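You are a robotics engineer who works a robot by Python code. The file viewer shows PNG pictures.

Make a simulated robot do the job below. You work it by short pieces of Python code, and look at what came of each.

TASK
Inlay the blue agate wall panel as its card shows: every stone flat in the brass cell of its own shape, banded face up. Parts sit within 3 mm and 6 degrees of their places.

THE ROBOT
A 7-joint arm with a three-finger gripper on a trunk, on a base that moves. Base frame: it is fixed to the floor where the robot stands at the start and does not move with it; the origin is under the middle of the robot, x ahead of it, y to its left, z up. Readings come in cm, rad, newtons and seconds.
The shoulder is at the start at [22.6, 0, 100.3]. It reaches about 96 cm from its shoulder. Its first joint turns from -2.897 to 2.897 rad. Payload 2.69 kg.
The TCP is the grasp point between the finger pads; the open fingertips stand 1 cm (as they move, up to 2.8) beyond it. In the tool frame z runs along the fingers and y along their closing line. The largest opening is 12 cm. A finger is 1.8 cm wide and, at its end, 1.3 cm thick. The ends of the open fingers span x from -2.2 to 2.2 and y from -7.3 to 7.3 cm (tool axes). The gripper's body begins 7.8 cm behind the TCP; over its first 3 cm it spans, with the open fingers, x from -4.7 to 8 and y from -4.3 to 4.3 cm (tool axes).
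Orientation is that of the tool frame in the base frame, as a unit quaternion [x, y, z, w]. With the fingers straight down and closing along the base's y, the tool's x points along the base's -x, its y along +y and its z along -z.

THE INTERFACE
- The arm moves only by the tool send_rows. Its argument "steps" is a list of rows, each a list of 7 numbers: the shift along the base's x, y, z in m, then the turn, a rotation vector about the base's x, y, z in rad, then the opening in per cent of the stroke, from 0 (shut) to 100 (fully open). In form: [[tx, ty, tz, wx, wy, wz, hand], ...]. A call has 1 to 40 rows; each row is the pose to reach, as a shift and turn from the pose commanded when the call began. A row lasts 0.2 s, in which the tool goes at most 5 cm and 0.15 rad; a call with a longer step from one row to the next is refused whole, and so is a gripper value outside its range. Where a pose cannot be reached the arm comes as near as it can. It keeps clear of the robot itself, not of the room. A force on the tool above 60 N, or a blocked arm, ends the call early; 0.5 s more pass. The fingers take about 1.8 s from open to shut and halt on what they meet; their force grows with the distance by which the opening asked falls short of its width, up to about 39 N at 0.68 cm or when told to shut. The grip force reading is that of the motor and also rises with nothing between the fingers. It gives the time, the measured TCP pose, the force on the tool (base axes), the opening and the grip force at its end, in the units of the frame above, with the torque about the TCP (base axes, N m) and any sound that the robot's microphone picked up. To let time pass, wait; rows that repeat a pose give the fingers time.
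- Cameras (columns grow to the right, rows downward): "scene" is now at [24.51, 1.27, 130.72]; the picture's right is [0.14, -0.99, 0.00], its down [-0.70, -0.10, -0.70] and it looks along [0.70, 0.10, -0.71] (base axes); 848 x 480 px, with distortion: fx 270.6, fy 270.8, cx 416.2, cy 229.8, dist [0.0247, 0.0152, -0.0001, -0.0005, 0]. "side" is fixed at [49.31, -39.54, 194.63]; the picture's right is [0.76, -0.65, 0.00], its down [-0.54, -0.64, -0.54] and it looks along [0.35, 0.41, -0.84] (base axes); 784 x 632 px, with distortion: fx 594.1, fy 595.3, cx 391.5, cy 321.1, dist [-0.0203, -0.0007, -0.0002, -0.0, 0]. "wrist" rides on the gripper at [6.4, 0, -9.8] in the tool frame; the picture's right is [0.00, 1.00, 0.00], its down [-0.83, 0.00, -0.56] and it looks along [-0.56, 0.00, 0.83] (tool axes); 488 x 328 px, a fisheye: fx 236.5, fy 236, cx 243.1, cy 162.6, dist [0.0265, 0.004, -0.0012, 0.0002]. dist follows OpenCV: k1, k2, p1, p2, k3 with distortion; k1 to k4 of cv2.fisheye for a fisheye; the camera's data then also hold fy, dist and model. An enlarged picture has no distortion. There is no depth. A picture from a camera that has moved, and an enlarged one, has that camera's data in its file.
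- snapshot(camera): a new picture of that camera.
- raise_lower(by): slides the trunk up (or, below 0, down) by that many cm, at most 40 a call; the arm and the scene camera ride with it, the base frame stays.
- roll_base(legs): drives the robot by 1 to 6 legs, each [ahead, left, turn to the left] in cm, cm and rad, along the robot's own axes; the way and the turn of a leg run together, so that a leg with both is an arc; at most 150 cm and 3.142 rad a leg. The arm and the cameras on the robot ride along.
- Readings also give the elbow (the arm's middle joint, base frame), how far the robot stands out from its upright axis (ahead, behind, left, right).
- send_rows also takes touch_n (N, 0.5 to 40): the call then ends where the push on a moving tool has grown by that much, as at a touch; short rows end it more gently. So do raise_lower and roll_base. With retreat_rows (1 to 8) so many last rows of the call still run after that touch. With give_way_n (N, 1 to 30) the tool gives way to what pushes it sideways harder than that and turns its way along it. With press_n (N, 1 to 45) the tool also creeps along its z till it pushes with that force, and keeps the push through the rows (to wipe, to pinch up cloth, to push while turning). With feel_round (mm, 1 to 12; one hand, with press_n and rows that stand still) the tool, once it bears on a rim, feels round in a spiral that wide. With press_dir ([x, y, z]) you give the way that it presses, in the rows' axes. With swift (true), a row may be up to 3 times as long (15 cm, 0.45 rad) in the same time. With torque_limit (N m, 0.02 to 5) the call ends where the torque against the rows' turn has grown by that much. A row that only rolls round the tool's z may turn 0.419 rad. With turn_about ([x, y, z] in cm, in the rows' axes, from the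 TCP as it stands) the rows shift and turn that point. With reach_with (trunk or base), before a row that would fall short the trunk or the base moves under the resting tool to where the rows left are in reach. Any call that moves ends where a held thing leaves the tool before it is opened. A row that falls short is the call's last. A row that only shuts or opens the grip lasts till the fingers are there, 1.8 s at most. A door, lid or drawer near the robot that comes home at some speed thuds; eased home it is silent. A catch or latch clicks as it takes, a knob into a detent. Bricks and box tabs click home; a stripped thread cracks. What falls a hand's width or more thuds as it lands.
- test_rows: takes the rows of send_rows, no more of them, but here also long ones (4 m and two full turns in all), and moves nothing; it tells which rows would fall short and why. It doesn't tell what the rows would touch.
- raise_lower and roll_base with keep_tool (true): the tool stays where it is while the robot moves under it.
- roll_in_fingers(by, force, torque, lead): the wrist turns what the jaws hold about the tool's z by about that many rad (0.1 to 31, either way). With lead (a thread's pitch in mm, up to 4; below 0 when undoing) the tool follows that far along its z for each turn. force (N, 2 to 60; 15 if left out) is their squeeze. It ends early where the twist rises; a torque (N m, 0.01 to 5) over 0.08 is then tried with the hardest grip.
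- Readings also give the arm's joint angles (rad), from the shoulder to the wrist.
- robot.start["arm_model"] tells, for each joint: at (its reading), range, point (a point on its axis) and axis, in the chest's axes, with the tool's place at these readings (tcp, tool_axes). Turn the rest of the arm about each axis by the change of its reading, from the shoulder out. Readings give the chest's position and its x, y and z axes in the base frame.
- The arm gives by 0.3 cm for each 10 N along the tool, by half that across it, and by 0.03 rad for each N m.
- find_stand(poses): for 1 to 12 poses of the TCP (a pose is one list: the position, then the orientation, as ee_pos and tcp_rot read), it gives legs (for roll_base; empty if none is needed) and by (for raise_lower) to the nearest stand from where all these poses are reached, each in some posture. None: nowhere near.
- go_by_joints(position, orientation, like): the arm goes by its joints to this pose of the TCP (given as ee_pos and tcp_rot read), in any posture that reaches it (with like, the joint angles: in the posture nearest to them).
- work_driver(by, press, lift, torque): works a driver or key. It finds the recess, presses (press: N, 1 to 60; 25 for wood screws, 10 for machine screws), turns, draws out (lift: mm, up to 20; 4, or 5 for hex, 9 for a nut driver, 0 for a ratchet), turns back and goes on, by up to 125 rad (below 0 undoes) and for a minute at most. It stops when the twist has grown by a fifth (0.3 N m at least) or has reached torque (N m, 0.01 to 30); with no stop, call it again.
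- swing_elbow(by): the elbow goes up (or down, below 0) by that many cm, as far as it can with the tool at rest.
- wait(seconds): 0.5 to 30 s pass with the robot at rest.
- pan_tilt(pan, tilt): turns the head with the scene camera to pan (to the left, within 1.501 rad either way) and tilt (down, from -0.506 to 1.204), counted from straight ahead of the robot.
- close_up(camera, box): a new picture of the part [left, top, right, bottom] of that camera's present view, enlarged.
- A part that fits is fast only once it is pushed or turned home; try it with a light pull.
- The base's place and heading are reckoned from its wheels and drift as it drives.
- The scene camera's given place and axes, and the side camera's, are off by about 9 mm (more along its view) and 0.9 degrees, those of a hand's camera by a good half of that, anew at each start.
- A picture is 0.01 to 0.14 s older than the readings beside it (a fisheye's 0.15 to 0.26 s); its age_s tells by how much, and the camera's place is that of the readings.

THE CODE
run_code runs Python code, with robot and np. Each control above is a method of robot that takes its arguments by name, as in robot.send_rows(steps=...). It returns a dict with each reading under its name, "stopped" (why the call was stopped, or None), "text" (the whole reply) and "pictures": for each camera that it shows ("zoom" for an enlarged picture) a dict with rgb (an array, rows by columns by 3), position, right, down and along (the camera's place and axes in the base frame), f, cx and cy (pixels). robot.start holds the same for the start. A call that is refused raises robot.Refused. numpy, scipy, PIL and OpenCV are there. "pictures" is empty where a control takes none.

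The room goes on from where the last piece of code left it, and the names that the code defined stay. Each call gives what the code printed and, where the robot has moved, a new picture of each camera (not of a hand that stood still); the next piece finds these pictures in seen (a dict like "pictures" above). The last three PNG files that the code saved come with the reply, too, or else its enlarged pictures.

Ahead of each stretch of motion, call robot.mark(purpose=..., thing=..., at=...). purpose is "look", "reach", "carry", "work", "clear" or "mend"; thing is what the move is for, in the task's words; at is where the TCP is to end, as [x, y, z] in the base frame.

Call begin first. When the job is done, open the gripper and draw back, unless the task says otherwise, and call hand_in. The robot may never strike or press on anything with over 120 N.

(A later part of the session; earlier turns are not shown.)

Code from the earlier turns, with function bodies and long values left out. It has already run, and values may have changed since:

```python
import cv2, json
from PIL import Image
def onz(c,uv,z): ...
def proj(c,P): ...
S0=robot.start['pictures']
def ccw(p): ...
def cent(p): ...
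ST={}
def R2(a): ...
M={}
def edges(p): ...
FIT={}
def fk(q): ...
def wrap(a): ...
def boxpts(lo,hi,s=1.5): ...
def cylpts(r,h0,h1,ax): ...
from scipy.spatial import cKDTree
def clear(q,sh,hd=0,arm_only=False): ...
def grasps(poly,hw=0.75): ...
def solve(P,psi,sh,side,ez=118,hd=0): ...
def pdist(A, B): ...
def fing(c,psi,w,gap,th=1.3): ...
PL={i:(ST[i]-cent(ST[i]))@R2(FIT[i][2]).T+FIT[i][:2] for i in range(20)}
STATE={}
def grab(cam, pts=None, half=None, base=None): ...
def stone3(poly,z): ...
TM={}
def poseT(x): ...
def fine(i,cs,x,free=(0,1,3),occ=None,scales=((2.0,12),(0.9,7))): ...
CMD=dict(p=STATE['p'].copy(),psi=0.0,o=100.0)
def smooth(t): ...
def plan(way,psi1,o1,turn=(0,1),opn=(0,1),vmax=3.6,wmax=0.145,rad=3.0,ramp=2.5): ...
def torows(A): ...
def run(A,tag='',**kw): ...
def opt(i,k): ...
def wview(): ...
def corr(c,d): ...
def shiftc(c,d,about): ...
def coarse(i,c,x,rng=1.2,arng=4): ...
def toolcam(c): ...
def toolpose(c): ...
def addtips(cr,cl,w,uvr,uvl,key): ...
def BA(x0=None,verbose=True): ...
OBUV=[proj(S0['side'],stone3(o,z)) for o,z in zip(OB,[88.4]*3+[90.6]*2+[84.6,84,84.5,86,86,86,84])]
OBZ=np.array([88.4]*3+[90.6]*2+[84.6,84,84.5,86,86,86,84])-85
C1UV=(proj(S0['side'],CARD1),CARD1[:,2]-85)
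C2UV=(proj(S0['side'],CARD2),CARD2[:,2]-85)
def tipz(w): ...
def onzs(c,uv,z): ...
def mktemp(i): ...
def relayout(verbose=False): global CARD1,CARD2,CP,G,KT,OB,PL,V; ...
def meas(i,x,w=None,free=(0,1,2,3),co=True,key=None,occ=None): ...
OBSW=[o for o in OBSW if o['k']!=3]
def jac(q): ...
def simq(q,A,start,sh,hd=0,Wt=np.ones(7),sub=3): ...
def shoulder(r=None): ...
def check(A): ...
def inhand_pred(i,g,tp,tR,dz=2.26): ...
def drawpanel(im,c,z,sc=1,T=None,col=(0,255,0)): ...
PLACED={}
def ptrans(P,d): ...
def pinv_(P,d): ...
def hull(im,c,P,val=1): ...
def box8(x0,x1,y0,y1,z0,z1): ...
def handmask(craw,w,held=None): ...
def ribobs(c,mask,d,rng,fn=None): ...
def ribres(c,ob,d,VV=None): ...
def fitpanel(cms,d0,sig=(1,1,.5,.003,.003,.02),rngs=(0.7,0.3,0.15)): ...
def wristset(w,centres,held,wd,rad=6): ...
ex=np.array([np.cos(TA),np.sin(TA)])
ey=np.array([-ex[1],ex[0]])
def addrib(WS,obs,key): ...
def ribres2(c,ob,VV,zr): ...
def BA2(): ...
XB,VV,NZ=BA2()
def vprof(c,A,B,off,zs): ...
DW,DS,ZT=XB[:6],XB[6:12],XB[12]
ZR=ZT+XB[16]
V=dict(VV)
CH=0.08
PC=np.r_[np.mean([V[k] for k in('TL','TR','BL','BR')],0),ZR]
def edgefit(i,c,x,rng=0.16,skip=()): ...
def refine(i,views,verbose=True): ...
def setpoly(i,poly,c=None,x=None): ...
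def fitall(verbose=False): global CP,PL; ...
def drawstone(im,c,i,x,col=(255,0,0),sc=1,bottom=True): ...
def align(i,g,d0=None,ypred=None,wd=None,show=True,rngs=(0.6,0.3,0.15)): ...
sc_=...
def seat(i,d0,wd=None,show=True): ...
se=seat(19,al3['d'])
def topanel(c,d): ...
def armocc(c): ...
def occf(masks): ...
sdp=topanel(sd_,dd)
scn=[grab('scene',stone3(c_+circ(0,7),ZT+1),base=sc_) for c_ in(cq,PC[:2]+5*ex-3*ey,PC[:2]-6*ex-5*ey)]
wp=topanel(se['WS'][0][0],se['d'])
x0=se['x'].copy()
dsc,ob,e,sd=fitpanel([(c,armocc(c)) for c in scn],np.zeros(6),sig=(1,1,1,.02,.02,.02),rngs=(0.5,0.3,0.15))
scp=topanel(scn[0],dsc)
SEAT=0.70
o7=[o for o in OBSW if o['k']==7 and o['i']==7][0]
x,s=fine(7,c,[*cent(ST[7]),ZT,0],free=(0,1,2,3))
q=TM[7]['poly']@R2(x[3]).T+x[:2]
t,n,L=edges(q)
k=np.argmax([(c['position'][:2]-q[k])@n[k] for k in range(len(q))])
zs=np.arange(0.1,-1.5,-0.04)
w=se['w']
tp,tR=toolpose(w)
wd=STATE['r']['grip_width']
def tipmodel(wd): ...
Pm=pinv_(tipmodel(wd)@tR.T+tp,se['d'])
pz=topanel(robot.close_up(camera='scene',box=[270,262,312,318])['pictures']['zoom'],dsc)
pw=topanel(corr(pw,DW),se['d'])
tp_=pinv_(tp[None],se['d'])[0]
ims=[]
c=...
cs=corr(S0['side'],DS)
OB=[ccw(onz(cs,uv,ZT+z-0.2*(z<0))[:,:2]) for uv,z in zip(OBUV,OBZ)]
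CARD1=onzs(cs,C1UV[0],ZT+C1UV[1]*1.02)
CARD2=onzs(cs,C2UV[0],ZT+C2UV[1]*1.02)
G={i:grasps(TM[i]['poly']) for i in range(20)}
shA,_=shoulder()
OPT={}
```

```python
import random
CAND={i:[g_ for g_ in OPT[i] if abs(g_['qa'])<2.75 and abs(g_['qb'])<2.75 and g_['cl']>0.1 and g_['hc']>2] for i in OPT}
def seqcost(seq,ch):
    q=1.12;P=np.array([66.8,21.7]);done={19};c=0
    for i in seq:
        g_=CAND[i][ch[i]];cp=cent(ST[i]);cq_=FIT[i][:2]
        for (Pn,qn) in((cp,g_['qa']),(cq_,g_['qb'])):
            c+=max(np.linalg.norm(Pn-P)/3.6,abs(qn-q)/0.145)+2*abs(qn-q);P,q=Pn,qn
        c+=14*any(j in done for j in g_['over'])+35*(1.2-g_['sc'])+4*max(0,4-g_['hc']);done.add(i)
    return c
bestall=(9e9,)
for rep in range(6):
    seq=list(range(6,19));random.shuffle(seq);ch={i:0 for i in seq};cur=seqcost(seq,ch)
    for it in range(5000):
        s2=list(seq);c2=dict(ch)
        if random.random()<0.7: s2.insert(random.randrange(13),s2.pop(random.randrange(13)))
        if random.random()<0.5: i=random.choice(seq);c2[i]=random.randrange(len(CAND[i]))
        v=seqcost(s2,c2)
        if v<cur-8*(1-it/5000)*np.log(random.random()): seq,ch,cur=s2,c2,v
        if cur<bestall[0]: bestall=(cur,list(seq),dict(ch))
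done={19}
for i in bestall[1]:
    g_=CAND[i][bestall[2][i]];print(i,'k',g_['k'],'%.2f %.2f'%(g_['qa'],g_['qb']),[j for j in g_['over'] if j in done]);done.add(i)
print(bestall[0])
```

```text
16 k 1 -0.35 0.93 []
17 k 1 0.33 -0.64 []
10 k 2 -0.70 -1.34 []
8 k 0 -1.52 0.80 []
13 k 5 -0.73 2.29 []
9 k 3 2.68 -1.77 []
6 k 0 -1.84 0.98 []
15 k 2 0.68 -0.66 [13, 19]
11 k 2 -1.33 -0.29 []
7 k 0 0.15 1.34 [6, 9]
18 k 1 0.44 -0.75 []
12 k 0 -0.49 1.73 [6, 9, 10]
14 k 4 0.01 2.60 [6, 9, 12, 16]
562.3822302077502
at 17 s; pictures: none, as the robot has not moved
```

```python
GD=0.36;OFF=np.array([0.12,0.0,-0.06]);ZG=83.08;DP=np.zeros(6);DP[2]=0.1
NAME={i:'agate stone for row %d, cell %d'%(M[i]//4+1,M[i]%4+1) for i in range(20)}
POSE={i:np.r_[cent(ST[i]),ZG,0.0] for i in range(20)}
def tail(A,fr=(0.28,0.04)):
    a=A[-2] if len(A)>1 else np.r_[CMD['p'],CMD['psi'],CMD['o']]
    return np.vstack([A[:-1]]+[A[-1]+(a-A[-1])*f for f in fr]+[A[-1]])
def branch(way,psi,o,**kw):
    sh,hd=shoulder();best_=None
    for k in(-1,0,1):
        ps=CMD['psi']+wrap(psi-CMD['psi'])+2*np.pi*k
        if abs(ps-CMD['psi'])>5.3: continue
        A=plan(way,ps,o,**kw);B=A.copy();B[:,3]=CMD['psi']
        if best_ is None or True:
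            if 'qq' not in locals(): qq=simq(STATE['r']['joint angles'],B[::2],np.r_[CMD['p'],CMD['psi']],sh,hd,sub=2)[-1][6]
        v=abs(qq-(ps-CMD['psi']))
        if best_ is None or v<best_[0]: best_=(v,A)
    return best_[1]
def mark(purpose,i,at): robot.mark(purpose=purpose,thing=NAME[i],at=[float(v) for v in at])
def gtarget(g,x): return np.r_[x[:2]+R2(x[3])@g['off'],x[2]-GD+tipz(g['w'])],g['psi']+x[3]
def approach(i,k,zc=89.5,hov=3.2,gap=1.3,via=(),pre=None,go=True,minc=1.5):
    g=opt(i,k);tg,psi=gtarget(g,POSE[i]);tg=tg-OFF
    way=[[*CMD['p'][:2],max(zc,CMD['p'][2]+1.5)],*via,[*tg[:2],max(zc,tg[2]+hov+1.2)],tg+[0,0,hov]]
    A=tail(branch(way,psi,(g['w']+gap)/12*100,turn=(1.5,-1.5),opn=(1.5,-1.5),rad=2,wmax=0.149,ramp=1.5))
    cl=check(A)
    if not go or cl[0]<minc: print('NOT RUN',len(A));return A
    mark('reach',i,tg);run(A,'approach%d'%i);return look(i,g)
def look(i,g,learn=False,rng=0.9):
    w=wview();tp,tR=toolpose(w);x0=POSE[i];R,t=poseT(x0)
    p=grab('wrist',stone3(TM[i]['poly']*1.5,0)@R.T+t,base=corr(w,DW));pc=corr(p,DW)
    x=coarse(i,pc,x0,rng=rng,arng=4);x,s=fine(i,pc,x,free=(0,1,2,3))
    tg,psi=gtarget(g,x);dl=tg-tp;da=wrap(psi-np.arctan2(-tR[0,1],tR[1,1]))
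    print('   look %d s %.2f moved'%(i,s),x[:3]-x0[:3],'%.2f'%np.degrees(x[3]-x0[3]),'delta',dl,'in tool',tR.T@dl,'yaw %.2f'%np.degrees(da))
    if s>0.6: POSE[i]=x
    if learn and s>0.8: setpoly(i,refine(i,[(pc,x)]),pc,x);fitall(('s',i))
    im=cv2.resize((255*(p['rgb']/255.)**0.7).astype(np.uint8),None,fx=1.3,fy=1.3);drawstone(im,pc,i,x,sc=1.3);Image.fromarray(im).save('l.png')
    return dict(i=i,g=g,x=x,s=s,dl=dl,da=da,tR=tR,w=w,tp=tp)
def drawstone(im,c,i,x,col=(255,0,0),sc=1,bottom=True):
    R,t=poseT(x)
    for z in((-CH,-1.05) if bottom else (-CH,)):
        uv=(proj(c,stone3(TM[i]['poly'],z)@R.T+t)+0.5)*sc-0.5
        cv2.polylines(im,[(uv*16).round().astype(np.int32)],True,col if z==-CH else (255,255,0),1,cv2.LINE_AA,4)
def descend(lk,guard=None):
    i,g=lk['i'],lk['g'];assert lk['s']>0.7 and np.abs(lk['dl'][:2]).max()<1.2
    e=CMD['p']+lk['dl'];h=-lk['dl'][2];mark('reach',i,e)
    A=tail(plan([e+[0,0,max(h-1.5,min(h*.7,1.6))],e],CMD['psi']+lk['da'],CMD['o'],turn=(0,0.5),vmax=1.6,rad=0.7,ramp=1.0))
    run(A,'down%d'%i,**({'touch_n':guard} if guard else {}));return look(i,g,learn=True)
def close(lk,sq=0.32):
    i,g=lk['i'],lk['g'];d=lk['tR'].T@lk['dl'];assert lk['s']>0.75 and np.abs(d[:2]).max()<0.35 and abs(d[2])<0.4,d
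    o=(g['w']-sq)/12*100
    if abs(d[2])>0.07 or np.abs(d[:2]).max()>0.2:
        e=CMD['p']+lk['dl'];A=np.array([[*e,CMD['psi']+lk['da'],CMD['o']],[*e,CMD['psi']+lk['da'],o]])
    else: A=np.array([[*CMD['p'],CMD['psi'],o]])
    r=run(A,'close%d (w %.2f)'%(i,g['w']));return r
def ptarget(i,g):
    a=FIT[i][2];P=ptrans(np.array([[*(FIT[i][:2]+R2(a)@g['off']),ZR+SEAT-GD+tipz(g['w'])]]),DP)[0];return P-OFF,g['psi']+a+DP[5]
def carry(lk,zc=89.5,hov=1.75,via=(),go=True,minc=1.5):
    i,g=lk['i'],lk['g'];tg,psi=ptarget(i,g)
    way=[[*CMD['p'][:2],zc],*via,[*tg[:2],max(min(zc,91),tg[2]+hov+1.5)],tg+[0,0,hov]]
    A=tail(branch(way,psi,CMD['o'],turn=(2.2,-1.2),rad=2,wmax=0.149,ramp=1.5));A=np.vstack([[*(CMD['p']+[0,0,0.2]),CMD['psi'],CMD['o']],A])
    cl=check(A)
    if not go or cl[0]<minc or len(A)>40: print('NOT RUN',len(A));return A
    mark('carry',i,tg);r=run(A,'carry%d'%i)
    al=align(i,g);al.update(i=i,g=g);return al
lk=approach(10,2)
```

```text
pred q [-1.3   2.1   1.48  2.17  1.08  1.35 -0.56] elbow [ 51.47  22.14 118.63] min card 15.1 wall 34.2 limits [0.95 0.06 1.08 0.35 1.59 0.34 1.9 ] | every row is in reach
approach10 (13 rows) t 20.1 p [77.9, -1.77, 88.68] psi 164.83 tilt [-0.21  0.14] w 6.27 gf 0.0 F [0.7, 1.1, 0.0] stop None
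   q [-1.274, 1.88, 1.379, 2.161, 1.206, 1.555, -0.644] elbow [53.07, 24.57, 111.6] chest [30.03, -7.0, 100.08]
   meas-cmd [ 0.18  0.15 -0.05] 0.17
   look 10 s 0.93 moved [-0.02 -0.11 -0.1 ] -0.13 delta [-0.14 -0.1  -3.4 ] in tool [-0.1   0.13  3.4 ] yaw -0.13
at 20 s; pictures: scene, wrist, side, l.png
```

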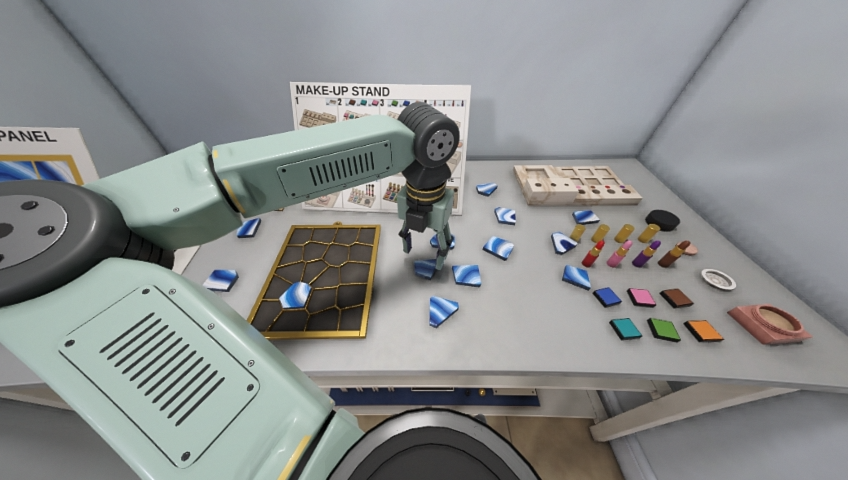

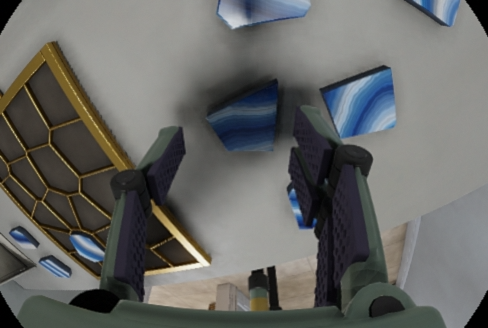

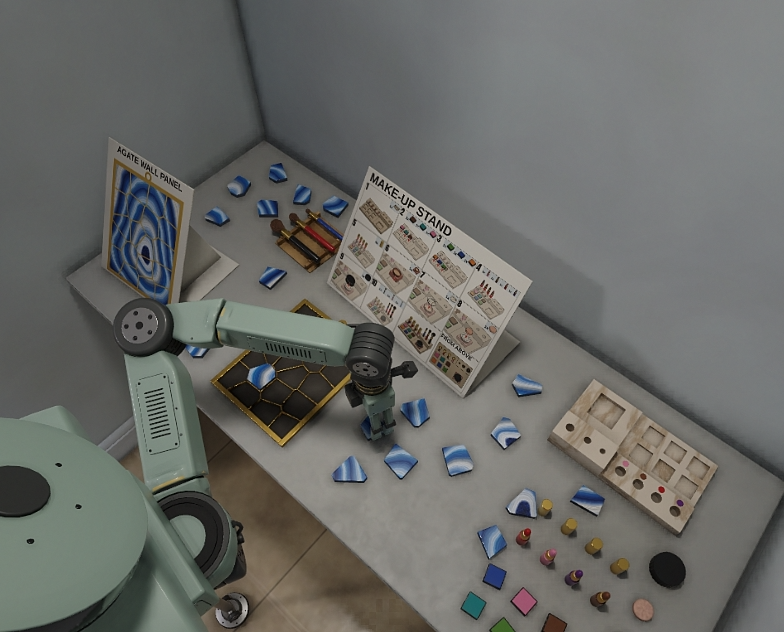

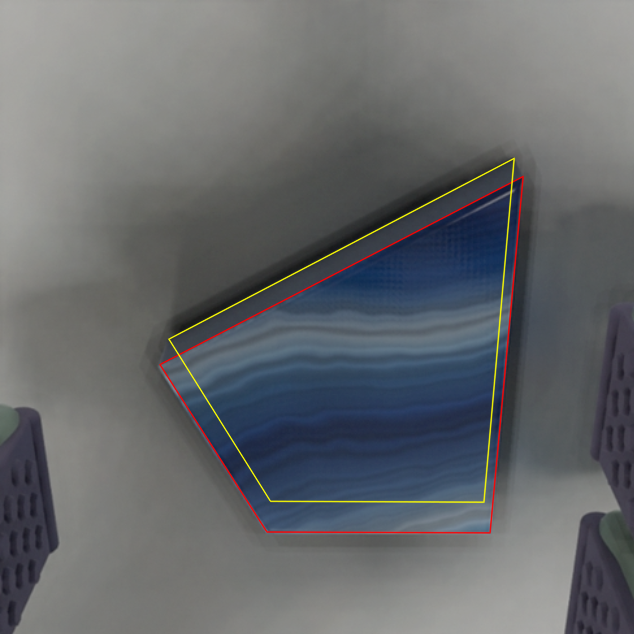

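```python
lk=descend(lk)
r=close(lk)
if r['grasp_force']>6 and abs(r['grip_width']-lk['g']['w'])<0.3: al=carry(lk)
```

```text
down10 (5 rows) t 21.4 p [77.82, -1.92, 85.44] psi 164.83 tilt [-0.11  0.02] w 6.27 gf 0.0 F [0.9, 0.0, -0.4] stop None
   q [-1.269, 1.847, 1.45, 2.197, 1.276, 1.504, -0.665] elbow [53.51, 24.59, 110.15] chest [30.03, -6.99, 100.08]
   meas-cmd [0.23 0.09 0.11] 0.31
   look 10 s 0.93 moved [-0.01  0.02  0.03] 0.11 delta [-0.03  0.1   0.04] in tool [-0.06 -0.09 -0.04] yaw 0.03
   edges 0:+0.05 0:-0.01 1:+0.03 1:+0.03 2:-0.01 2:+0.02 3:-0.10 3:-0.01 max change 0.04
   gaps 10 [0.2  0.21 0.19 0.18 0.2  0.2  0.19 0.19]
close10 (w 4.88) (1 rows) t 22.2 p [77.83, -1.93, 85.44] psi 164.83 tilt [-0.11  0.02] w 4.88 gf 15.2 F [0.0, -1.1, -0.5] stop None
   q [-1.269, 1.847, 1.45, 2.196, 1.276, 1.504, -0.665] elbow [53.51, 24.59, 110.15] chest [30.03, -7.0, 100.08]
   meas-cmd [0.24 0.08 0.11] 0.31
   pred q [-1.93  1.91  1.48  1.99  1.22  1.51 -1.29] elbow [ 31.47  25.93 112.41] min card 12.2 wall 34.3 limits [0.94 0.23 1.08 0.37 1.59 0.45 1.69] | every row is in reach
carry10 (17 rows) t 25.9 p [67.66, 26.98, 87.75] psi -109.70 tilt [-0.1   0.35] w 4.88 gf 14.0 F [-0.4, 0.0, 0.0] stop None
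   q [-1.927, 1.897, 1.473, 1.99, 1.239, 1.524, -1.299] elbow [31.44, 26.18, 111.9] chest [30.03, -6.99, 100.11]
   meas-cmd [ 0.04  0.05 -0.12] -0.04
   stone s 0.81 in tool [-0.12 -0.04  2.33] yaw 0.01 depth 0.42 edges 0:-0.02 0:-0.02 1:+0.00 1:+0.01 2:+0.00 2:+0.00 3:-0.09 3:+0.00
   panel [-0.07 -0.02 -0.02] [0.05 0.03 0.04] n 67 rms 0.009 sd [0.09 0.12 0.14] => delta [ 0.01 -0.01 -1.96] yaw 0.03
at 26 s; pictures: scene, wrist, side, l.png, a.png
```

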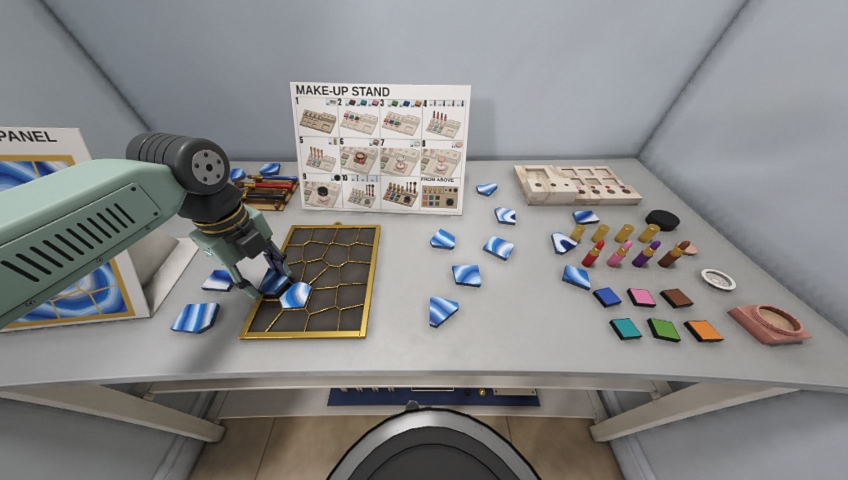

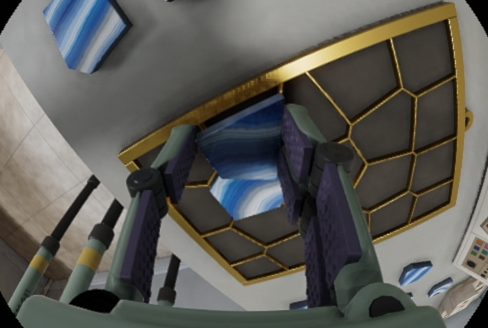

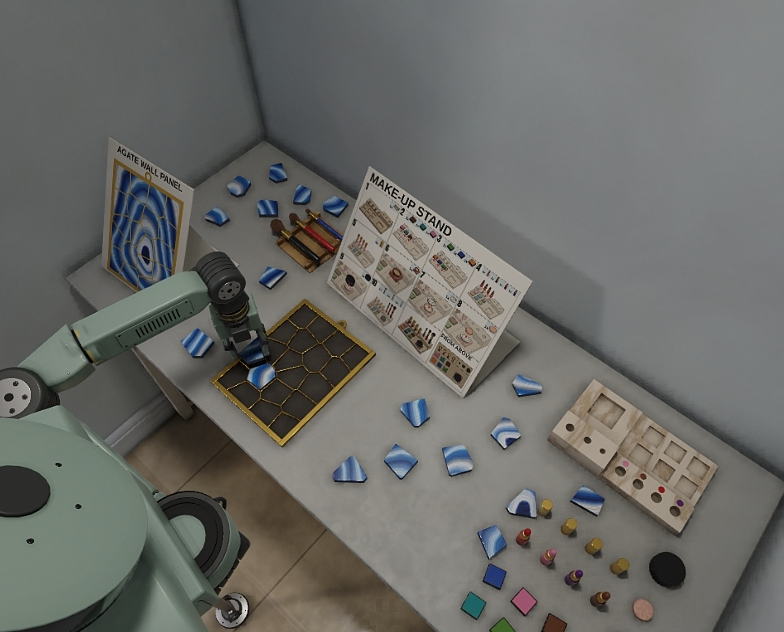

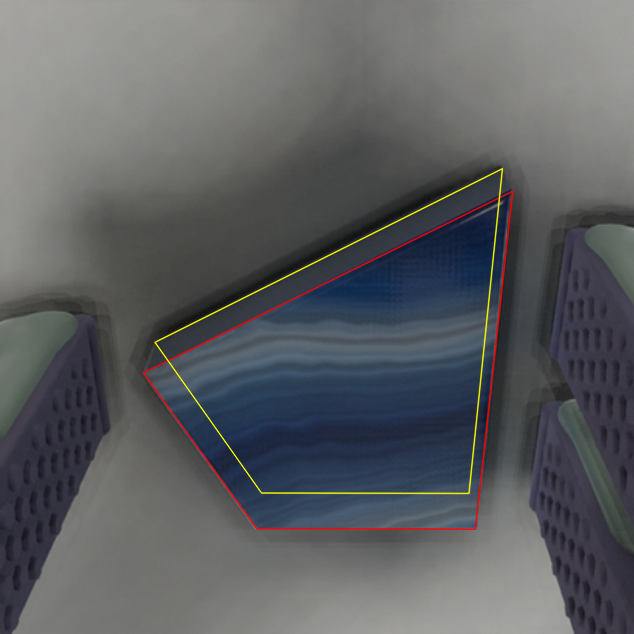

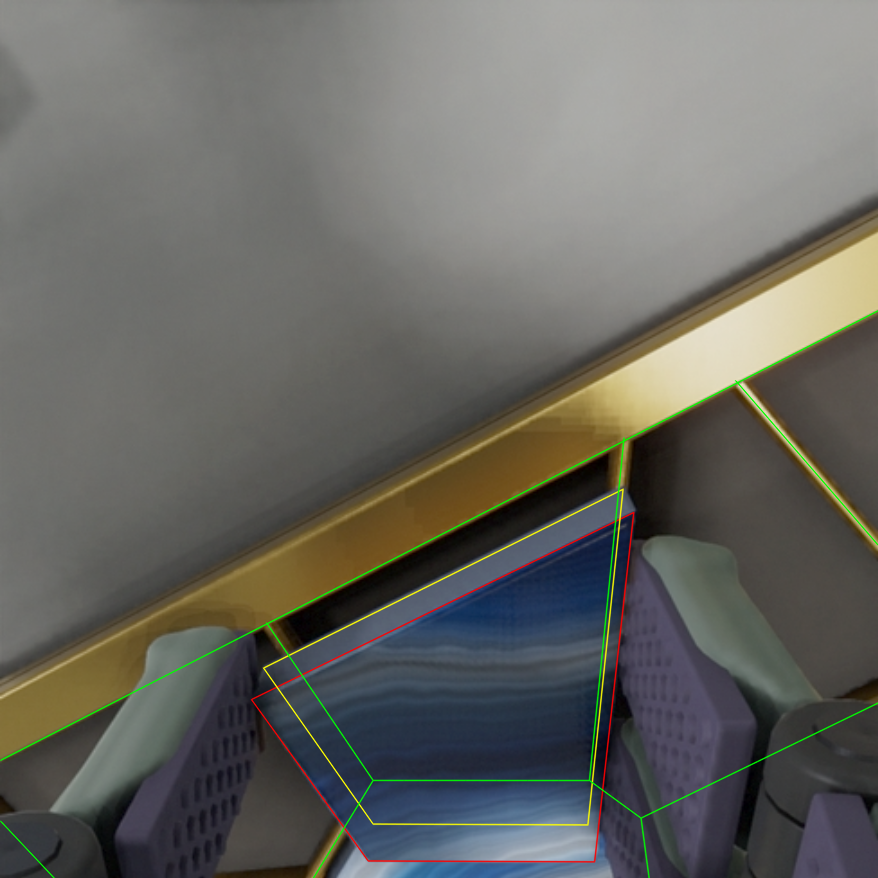

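```python
def tilecs(tp,cam):
    u=(cam[:2]-tp[:2]);u/=np.linalg.norm(u)
    grid=[PC[:2]+a*ex+b*ey for a in(-8.5,0,8.5) for b in(-5.5,5.5)];grid.sort(key=lambda c:np.linalg.norm(c-tp[:2]-3*u))
    return [tp[:2]+1.0*u]+[c for c in grid[:4] if np.linalg.norm(c-tp[:2]-3*u)<17]
def align(i,g,d0=None,ypred=None,wd=None,show=True,rngs=(0.6,0.3,0.15)):
    w=wview();tp,tR=toolpose(w);wd=wd or STATE['r']['grip_width']
    y,s,p=meas(i,inhand_pred(i,g,tp,tR,tipz(wd)-GD) if ypred is None else ypred,w);pc=corr(p,DW)
    y6,s6=fine(i,pc,np.r_[y,0,0],free=(0,1,2,3,4,5),scales=((0.9,7),))
    ed=edgefit(i,pc,y)
    WS=wristset(w,tilecs(tp,corr(w,DW)['position']),(i,y),wd,rad=5.5)
    d,obs,e,sd=fitpanel([(c,m) for c,m,q in WS],np.array(DP if d0 is None else d0),rngs=rngs,sig=(.5,.5,.25,.004,.004,.01))
    Ps=pinv_(y[None,:3],d)[0];Pt=pinv_(tp[None],d)[0];da=wrap(FIT[i][2]-(y[3]-d[5]))
    dl=np.r_[FIT[i][:2]-(Pt[:2]+R2(da)@(Ps[:2]-Pt[:2])),ZR+SEAT-Ps[2]]
    inh=tR.T@(np.r_[y[:2]+R2(y[3])@g['off'],y[2]]-tp);tilt=np.degrees(y6[4:6]-d[3:5])
    print('   stone s %.2f in tool'%s,inh,'yaw %.2f'%np.degrees(wrap(y[3]+g['psi']-np.arctan2(-tR[0,1],tR[1,1]))),'tilt',tilt,'depth %.2f'%(tipz(wd)-inh[2]),'edges',' '.join('%d:%+.2f'%(k,o_) for k,u_,o_,q in ed))
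    print('   panel',d[:3],np.degrees(d[3:]),'n',len(e),'rms %.3f'%e.std(),'sd mm',sd[:3]*10,'=> delta',dl,'yaw %.2f'%np.degrees(da))
    if show:
        c,m,q=WS[0];im=cv2.resize((255*(q['rgb']/255.)**0.7).astype(np.uint8),None,fx=1.6,fy=1.6);drawstone(im,c,i,y,sc=1.6);drawpanel(im,c,ZR,1.6,lambda P:ptrans(P,d));Image.fromarray(im).save('a.png')
    return dict(i=i,g=g,dl=dl,da=da,d=d,y=y,s=s,inh=inh,WS=WS,obs=obs,n=len(e),rms=e.std(),sd=sd,p=p,tp=tp,tR=tR,depth=tipz(wd)-inh[2],tilt=tilt)
def overs(i,g):
    a=FIT[i][2];f=fing(FIT[i][:2]+R2(a)@g['off'],g['psi']+a,g['w'],0.45)
    return [j for j in PLACED if j!=i and min(pdist(q,PL[j]) for q in f)<0.1]
def lower(al):
    i,g=al['i'],al['g'];assert al['s']>0.6 and np.abs(al['dl'][:2]).max()<0.7 and al['n']>25 and al['rms']<0.03 and np.abs(al['tilt']).max()<2.5
    ov=overs(i,g);up=al['depth']+0.07 if ov else max(0.05,al['depth']-0.42)
    e=CMD['p']+al['dl']+[0,0,up];H=CMD['p'][2]-e[2];n=max(1,int(np.ceil((H-0.55)/0.48)))
    hs=[H-0.25]+list(np.linspace(H-0.25,0.3,n+1)[1:])+[0.08,0.01,0]
    A=np.array([[*(e+[0,0,h]),CMD['psi']+al['da'],CMD['o']] for h in hs])
    print('   fingers over',ov,'stop %.2f above the seat'%up)
    r=run(A,'lower%d'%i,touch_n=3)
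    if r['stopped']: CMD.update(p=np.r_[e[:2],max(e[2],min(STATE['p'][2]-OFF[2],e[2]+H))],psi=A[-1,3])
    a2=align(i,g,al['d'],rngs=(0.5,0.15));a2['ov']=ov;a2['up']=up;return a2
al=dict(al,tilt=np.zeros(2));a2=lower(al)
```

```text
fingers over [] stop 0.05 above the seat
lower10 (7 rows) t 27.5 p [67.85, 27.06, 86.05] psi -109.70 tilt [-0.04  0.25] w 4.88 gf 15.2 F [0.1, 0.3, -0.8] stop None
   q [-1.923, 1.878, 1.508, 2.005, 1.271, 1.497, -1.307] elbow [31.72, 26.49, 111.15] chest [30.03, -6.99, 100.11]
   meas-cmd [0.22 0.14 0.09] -0.07
   stone s 0.81 in tool [-0.12 -0.03  2.32] yaw -0.06 tilt [-0.84  2.04] depth 0.43 edges 0:+0.04 0:+0.04 1:+0.01 1:+0.01 2:+0.00 2:+0.04 3:+0.17 3:+0.00
   panel [-0.17  0.08  0.21] [ 0.12 -0.08  0.03] n 89 rms 0.009 sd mm [0.09 0.12 0.13] => delta [-0.04  0.02 -0.  ] yaw 0.18
at 28 s; pictures: scene, wrist, side, a.png
```

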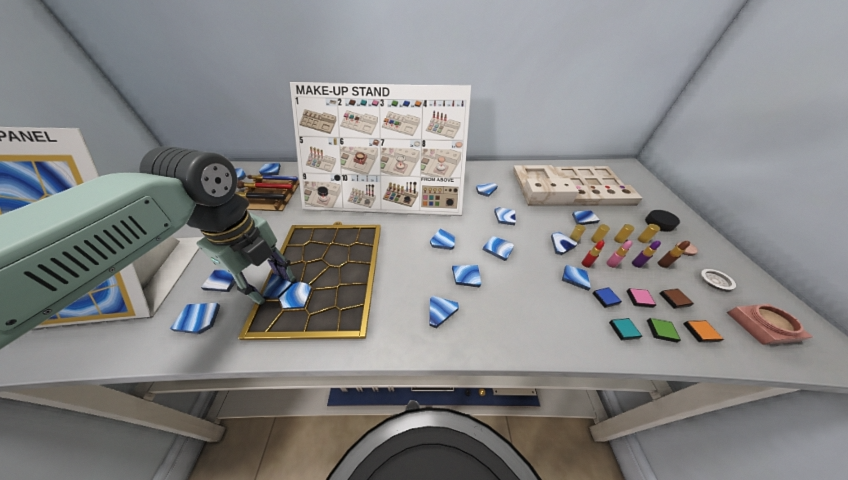

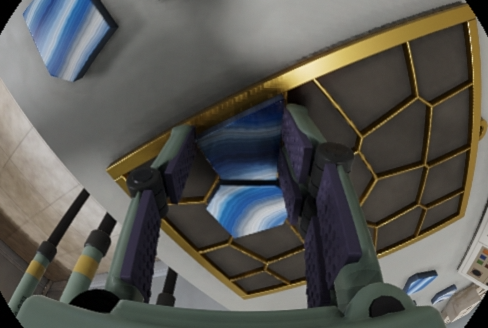

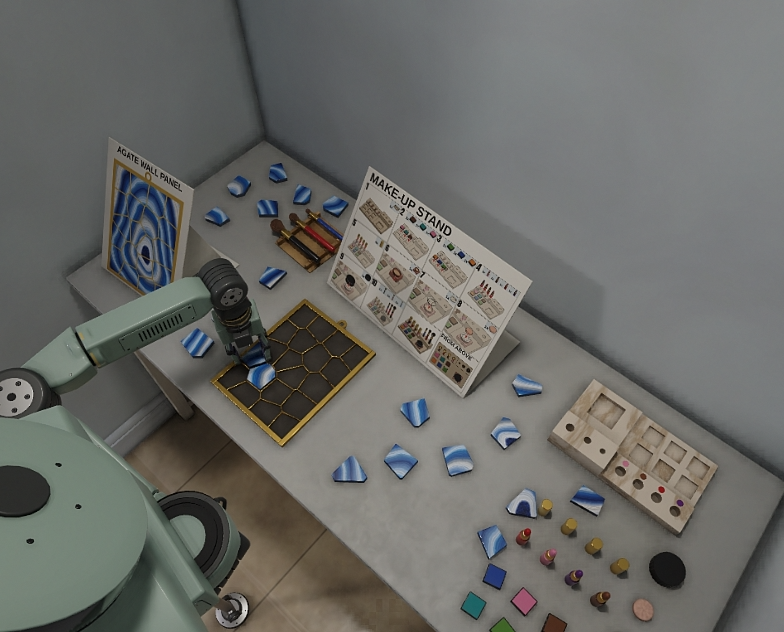

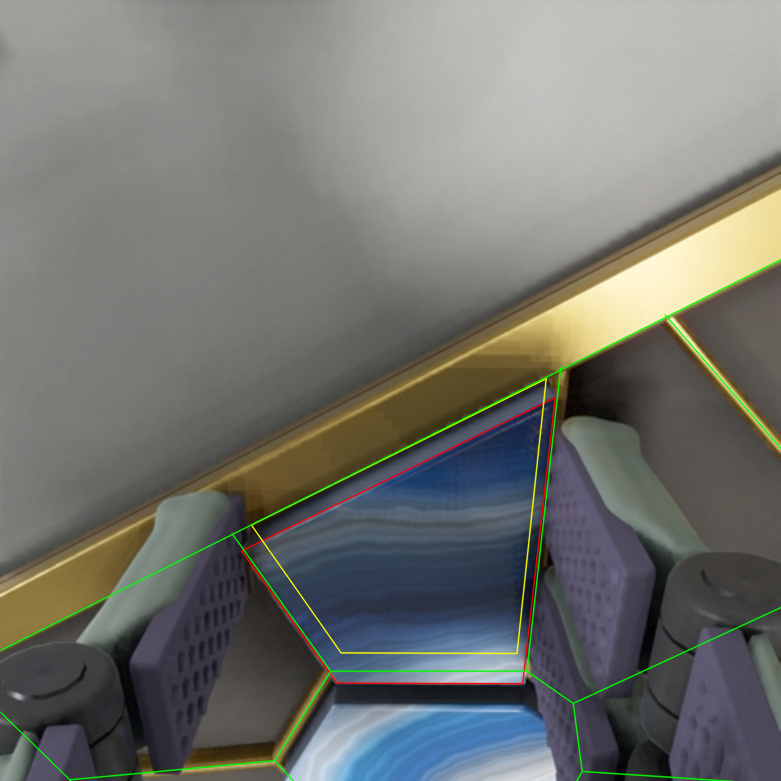

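```python
def release(a2,rise=False):
    i,g=a2['i'],a2['g'];assert np.abs(a2['dl'][:2]).max()<0.13 and abs(a2['da'])<0.025 and -a2['dl'][2]<a2['up']+0.2,a2['dl']
    mark('clear',i,CMD['p']+[0,0,1.5]);o=(g['w']+0.8)/12*100
    A=np.array([[*CMD['p'],CMD['psi'],o]]+([[*(CMD['p']+[0,0,h]),CMD['psi'],o] for h in(0.3,1.1,1.45,1.5)] if rise else []))
    run(A,'release%d'%i)
    if rise:
        se=seat(i,a2['d']);PLACED[i]=np.r_[se['x'][:2],ZR+SEAT,se['x'][3]];return se
    PLACED[i]=np.r_[FIT[i][:2]-a2['dl'][:2],ZR+SEAT,FIT[i][2]-a2['da']]
def seat(i,d0,wd=None,show=True):
    w=wview();tp,tR=toolpose(w);wd=wd or STATE['r']['grip_width']
    x0=np.r_[ptrans(np.array([[*FIT[i][:2],ZR+SEAT]]),d0)[0],FIT[i][2]+d0[5],d0[3],d0[4]]
    y,s,p=meas(i,x0[:4],w);pc=corr(p,DW);y6,s6=fine(i,pc,np.r_[y,d0[3:5]],free=(0,1,2,3,4,5),scales=((0.9,7),))
    WS=wristset(w,tilecs(tp,corr(w,DW)['position']),(i,y),wd,rad=5.5)
    d,obs,e,sd=fitpanel([(c,m) for c,m,q in WS],np.array(d0),rngs=(0.6,0.3,0.15),sig=(.5,.5,.25,.004,.004,.01))
    Ps=pinv_(y[None,:3],d)[0];x=np.r_[Ps,y[3]-d[5]]
    print('   seat %d: s %.2f offset'%(i,s),Ps-[*FIT[i][:2],ZR+SEAT],'yaw %.2f tilt'%np.degrees(wrap(x[3]-FIT[i][2])),np.degrees(y6[4:6]-d[3:5]),'ribs',len(e),'%.3f'%e.std(),'panel',d[:3],np.degrees(d[5]).round(2))
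    if show:
        c,m,q=WS[0];im=cv2.resize((255*(q['rgb']/255.)**0.7).astype(np.uint8),None,fx=1.6,fy=1.6);Image.fromarray(im).save('b.png')
    return dict(x=x,d=d,s=s,tilt=np.degrees(y6[4:6]-d[3:5]),off=Ps-[*FIT[i][:2],ZR+SEAT],WS=WS,obs=obs,w=w)
release(a2)
lk=approach(8,0)
```

```text
release10 (1 rows) t 28.1 p [67.86, 27.06, 86.03] psi -109.70 tilt [-0.04  0.25] w 5.72 gf 0.0 F [-0.4, 0.6, 0.4] stop None
   q [-1.923, 1.876, 1.508, 2.005, 1.272, 1.497, -1.307] elbow [31.72, 26.49, 111.15] chest [30.03, -6.99, 100.11]
   meas-cmd [0.23 0.14 0.07] -0.07
   pred q [-2.07  1.91  1.53  1.79  1.23  1.54 -1.48] elbow [ 26.78  24.41 112.29] min card 6.0 wall 30.6 limits [0.79 0.24 1.04 0.58 1.62 0.46 1.51] | every row is in reach
approach8 (8 rows) t 29.9 p [60.49, 37.81, 88.75] psi -79.13 tilt [ 0.09 -0.07] w 6.58 gf 0.1 F [0.7, -0.5, 0.2] stop None
   q [-2.073, 1.916, 1.534, 1.784, 1.222, 1.531, -1.471] elbow [26.75, 24.18, 112.36] chest [30.03, -6.99, 100.11]
   meas-cmd [0.1  0.01 0.05] -0.17
   look 8 s 0.96 moved [-0.08 -0.1   0.08] -0.01 delta [-0.12 -0.04 -3.31] in tool [-0.01 -0.14  3.31] yaw 0.10
at 30 s; pictures: scene, wrist, side, l.png
```

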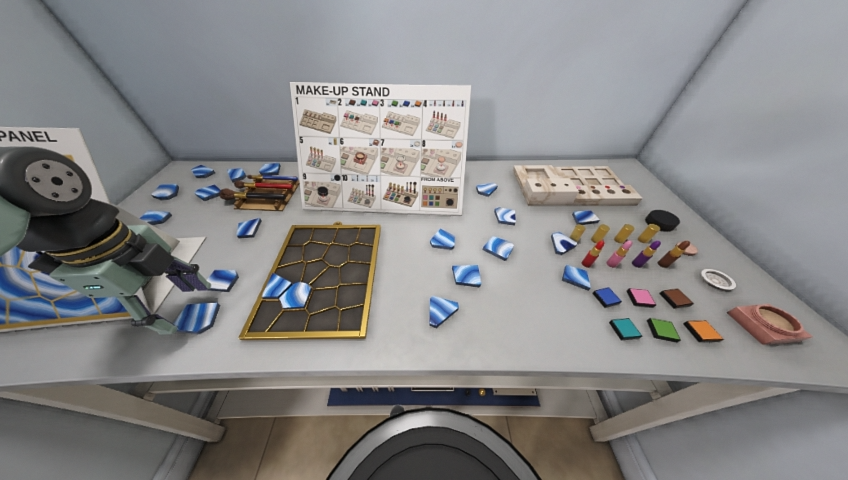

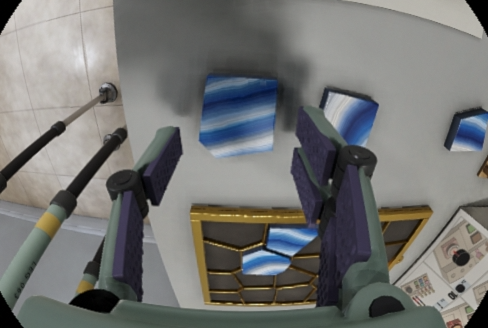

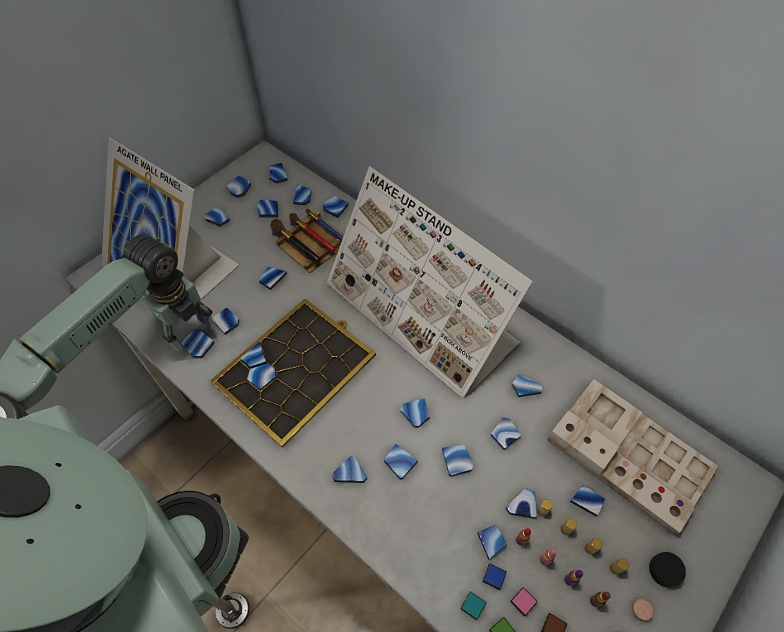

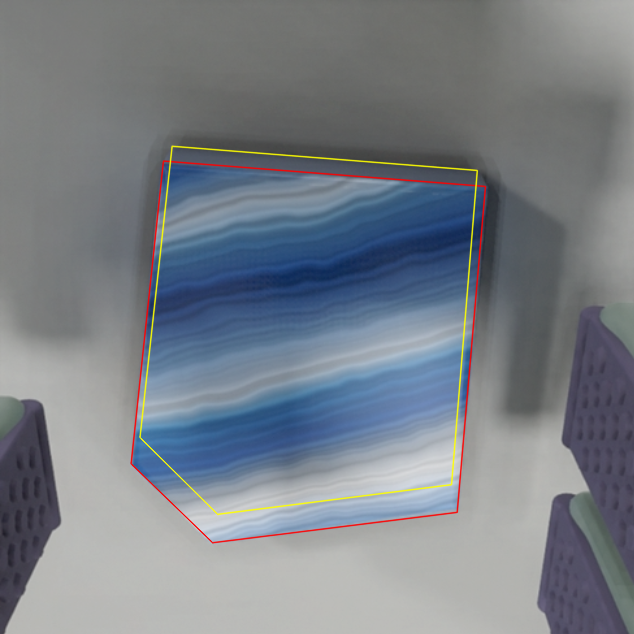

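```python
def fetch(lk,guard=None,**kw):
    lk=descend(lk,guard);r=close(lk)
    assert r['grasp_force']>6 and abs(r['grip_width']-lk['g']['w'])<0.3
    return carry(lk,**kw)
al=fetch(lk)
```

```text
down8 (5 rows) t 31.1 p [60.33, 37.79, 85.28] psi -79.13 tilt [ 0.09 -0.07] w 6.58 gf 0.0 F [0.4, -0.2, -0.1] stop None
   q [-2.073, 1.88, 1.585, 1.813, 1.272, 1.482, -1.485] elbow [26.64, 24.69, 111.01] chest [30.03, -6.99, 100.11]
   meas-cmd [ 0.06  0.03 -0.11] -0.27
   look 8 s 0.92 moved [ 0.09 -0.01 -0.13] 0.07 delta [ 0.04 -0.08 -0.04] in tool [-0.09  0.02  0.04] yaw 0.17
   edges 0:+0.00 0:+0.03 1:-0.03 1:-0.06 2:+0.01 2:-0.02 3:+0.01 3:+0.04 4:-0.01 4:-0.04 max change 0.05
   gaps 8 [0.21 0.21 0.19 0.21 0.2  0.21 0.21 0.2  0.21 0.19]
close8 (w 5.33) (1 rows) t 32.7 p [60.34, 37.8, 85.29] psi -79.13 tilt [ 0.09 -0.07] w 5.31 gf 14.6 F [-0.3, 0.2, 0.4] stop None
   q [-2.073, 1.88, 1.585, 1.813, 1.272, 1.482, -1.485] elbow [26.64, 24.69, 111.01] chest [30.03, -6.99, 100.11]
   meas-cmd [ 0.07  0.04 -0.1 ] -0.27
   pred q [-1.6   1.7   1.32  2.15  1.33  1.71  0.79] elbow [ 42.17  28.73 105.52] min card 5.7 wall 30.6 limits [0.79 0.24 0.98 0.42 1.54 0.27 1.51] | every row is in reach
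carry8 (27 rows) t 38.4 p [73.98, 12.33, 87.94] psi 101.93 tilt [ 0.34 -0.13] w 5.31 gf 15.0 F [-0.7, -0.2, -0.1] stop None
   q [-1.62, 1.749, 1.342, 2.143, 1.297, 1.658, 0.806] elbow [41.73, 28.43, 107.3] chest [30.03, -6.99, 100.06]
   meas-cmd [ 0.1  -0.01  0.1 ] -0.08
   stone s 0.92 in tool [-0.11 -0.04  2.3 ] yaw 0.29 tilt [ 0.56 -0.57] depth 0.42 edges 0:+0.02 0:+0.03 1:+0.01 1:-0.08 2:+0.00 2:-0.04 3:+0.02 3:+0.02 4:+0.02 4:+0.00
   panel [ 0.06  0.09 -0.01] [ 0.05 -0.16 -0.13] n 80 rms 0.017 sd mm [0.08 0.13 0.14] => delta [-0.14 -0.1  -2.05] yaw -0.25
at 38 s; pictures: scene, wrist, side, l.png, a.png
```

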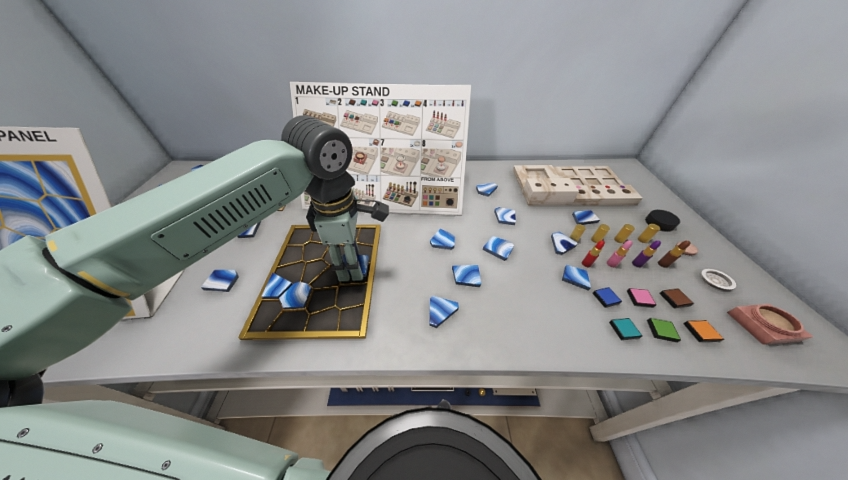

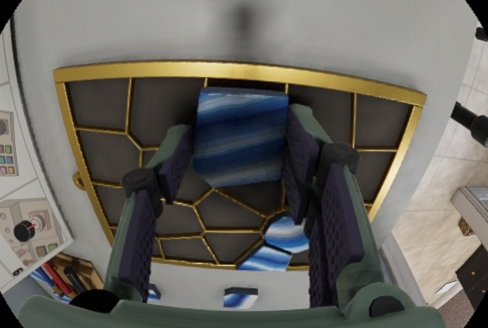

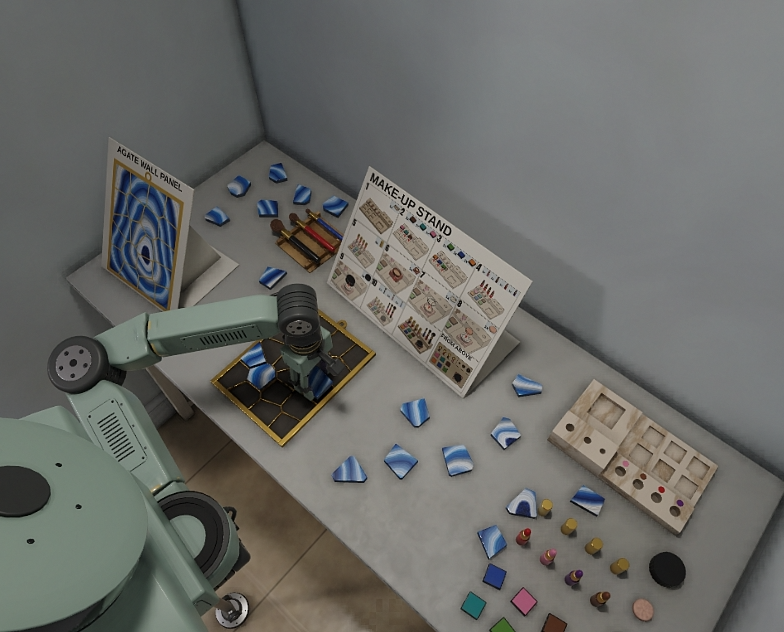

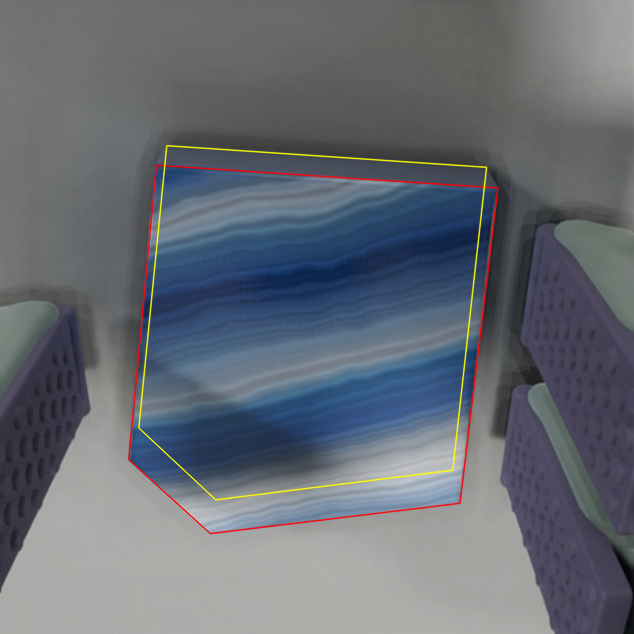

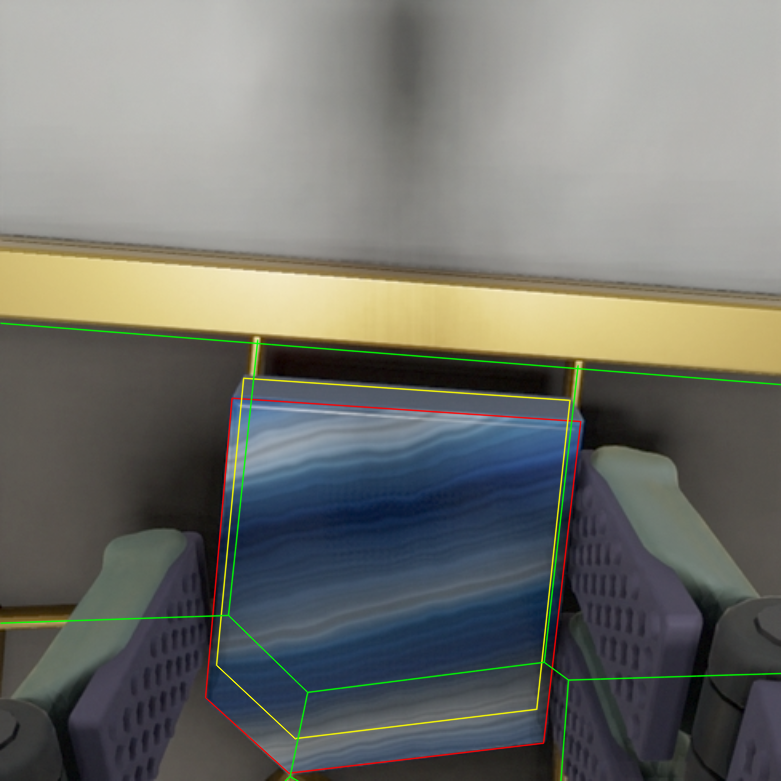

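```python
FR=fitall()
for k,(a,b) in dict(TL=(FR[0],FR[1]),TR=(FR[0],-FR[3]),BL=(-FR[2],FR[1]),BR=(-FR[2],-FR[3])).items(): V[k]=PC[:2]+R2(FR[4])@[a,b]
a2=lower(al)
release(a2)
lk=approach(13,5)
```

```text
fingers over [] stop 0.05 above the seat
lower8 (8 rows) t 40.4 p [73.8, 12.29, 85.98] psi 101.93 tilt [ 0.18 -0.14] w 5.31 gf 15.1 F [-0.3, 0.1, -0.5] stop stopped in row 8: the force on the tool changed by as much as was asked; the commanded pose now lies on the row's line, as far along as the tool got
   q [-1.623, 1.728, 1.381, 2.164, 1.333, 1.635, 0.799] elbow [41.65, 28.51, 106.16] chest [30.03, -7.0, 100.06]
clock: 40.4
ee_pos: [73.8, 12.29, 85.98]
tcp_rot: [0.777, -0.63, 0.002, 0.0]
force: [-0.3, 0.1, -0.5]
wrist_torque: [0.02, 0.06, -0.02]
grip_width: 5.31
grasp_force: 15.1
joint angles: [-1.623, 1.728, 1.381, 2.164, 1.333, 1.635, 0.799]
elbow: [41.65, 28.51, 106.16]
joints allow a turn about the tool's z of: [2.094, -2.094]
trunk travel left (down, up): [-57.7, 3.6]
robot x, y, heading: [17.36, -6.97, 0.002]
stands out: [61.4, 30.6, 42.7, 30.6]
chest position: [30.03, -7.0, 100.06]
chest axes: [[1.0, 0.0, 0.0], [0.0, 1.0, 0.0], [0.0, 0.0, 1.0]]
head pan, tilt: [0.141, 0.791]
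stopped in row 8: the force on the tool changed by as much as was asked; the commanded pose now lies on the row's line, as far along as the tool got
   meas-cmd [0. 0. 0.] 0.00
   stone s 0.92 in tool [-0.1  -0.04  2.29] yaw 0.25 tilt [ 0.65 -0.55] depth 0.44 edges 0:+0.14 0:+0.14 1:+0.16 1:+0.17 2:+0.00 2:+0.02 3:+0.02 3:+0.02 4:+0.02 4:+0.00
   panel [-0.13 -0.02  0.14] [0.18 0.05 0.03] n 72 rms 0.016 sd mm [0.08 0.14 0.14] => delta [ 0.02 -0.1  -0.07] yaw -0.15
release8 (1 rows) t 41.0 p [73.8, 12.3, 85.98] psi 101.93 tilt [ 0.18 -0.14] w 6.08 gf 0.1 F [-0.1, 0.6, 0.2] stop None
   q [-1.623, 1.728, 1.381, 2.164, 1.333, 1.635, 0.799] elbow [41.65, 28.51, 106.16] chest [30.03, -6.99, 100.06]
   meas-cmd [ 0.06  0.06 -0.06] 0.18
   pred q [-0.74  2.02  1.58  1.87  1.14  1.44 -0.66] elbow [ 66.37  12.38 115.56] min card 10.0 wall 29.3 limits [1.24 0.13 0.99 0.41 1.57 0.35 2.2 ] | every row is in reach
approach13 (13 rows) t 44.0 p [85.61, -18.12, 88.67] psi 154.82 tilt [0.14 0.09] w 6.81 gf 0.0 F [0.0, -0.3, -0.2] stop None
   q [-0.74, 1.909, 1.499, 1.873, 1.229, 1.536, -0.7] elbow [67.4, 12.88, 112.25] chest [30.03, -6.99, 100.06]
   meas-cmd [ 0.15  0.05 -0.01] 0.33
   look 13 s 0.96 moved [-0.14  0.19  0.06] -0.05 delta [-0.24 -0.01 -3.25] in tool [-0.22  0.12  3.25] yaw -0.32
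at 44 s; pictures: scene, wrist, side, a.png, l.png
```

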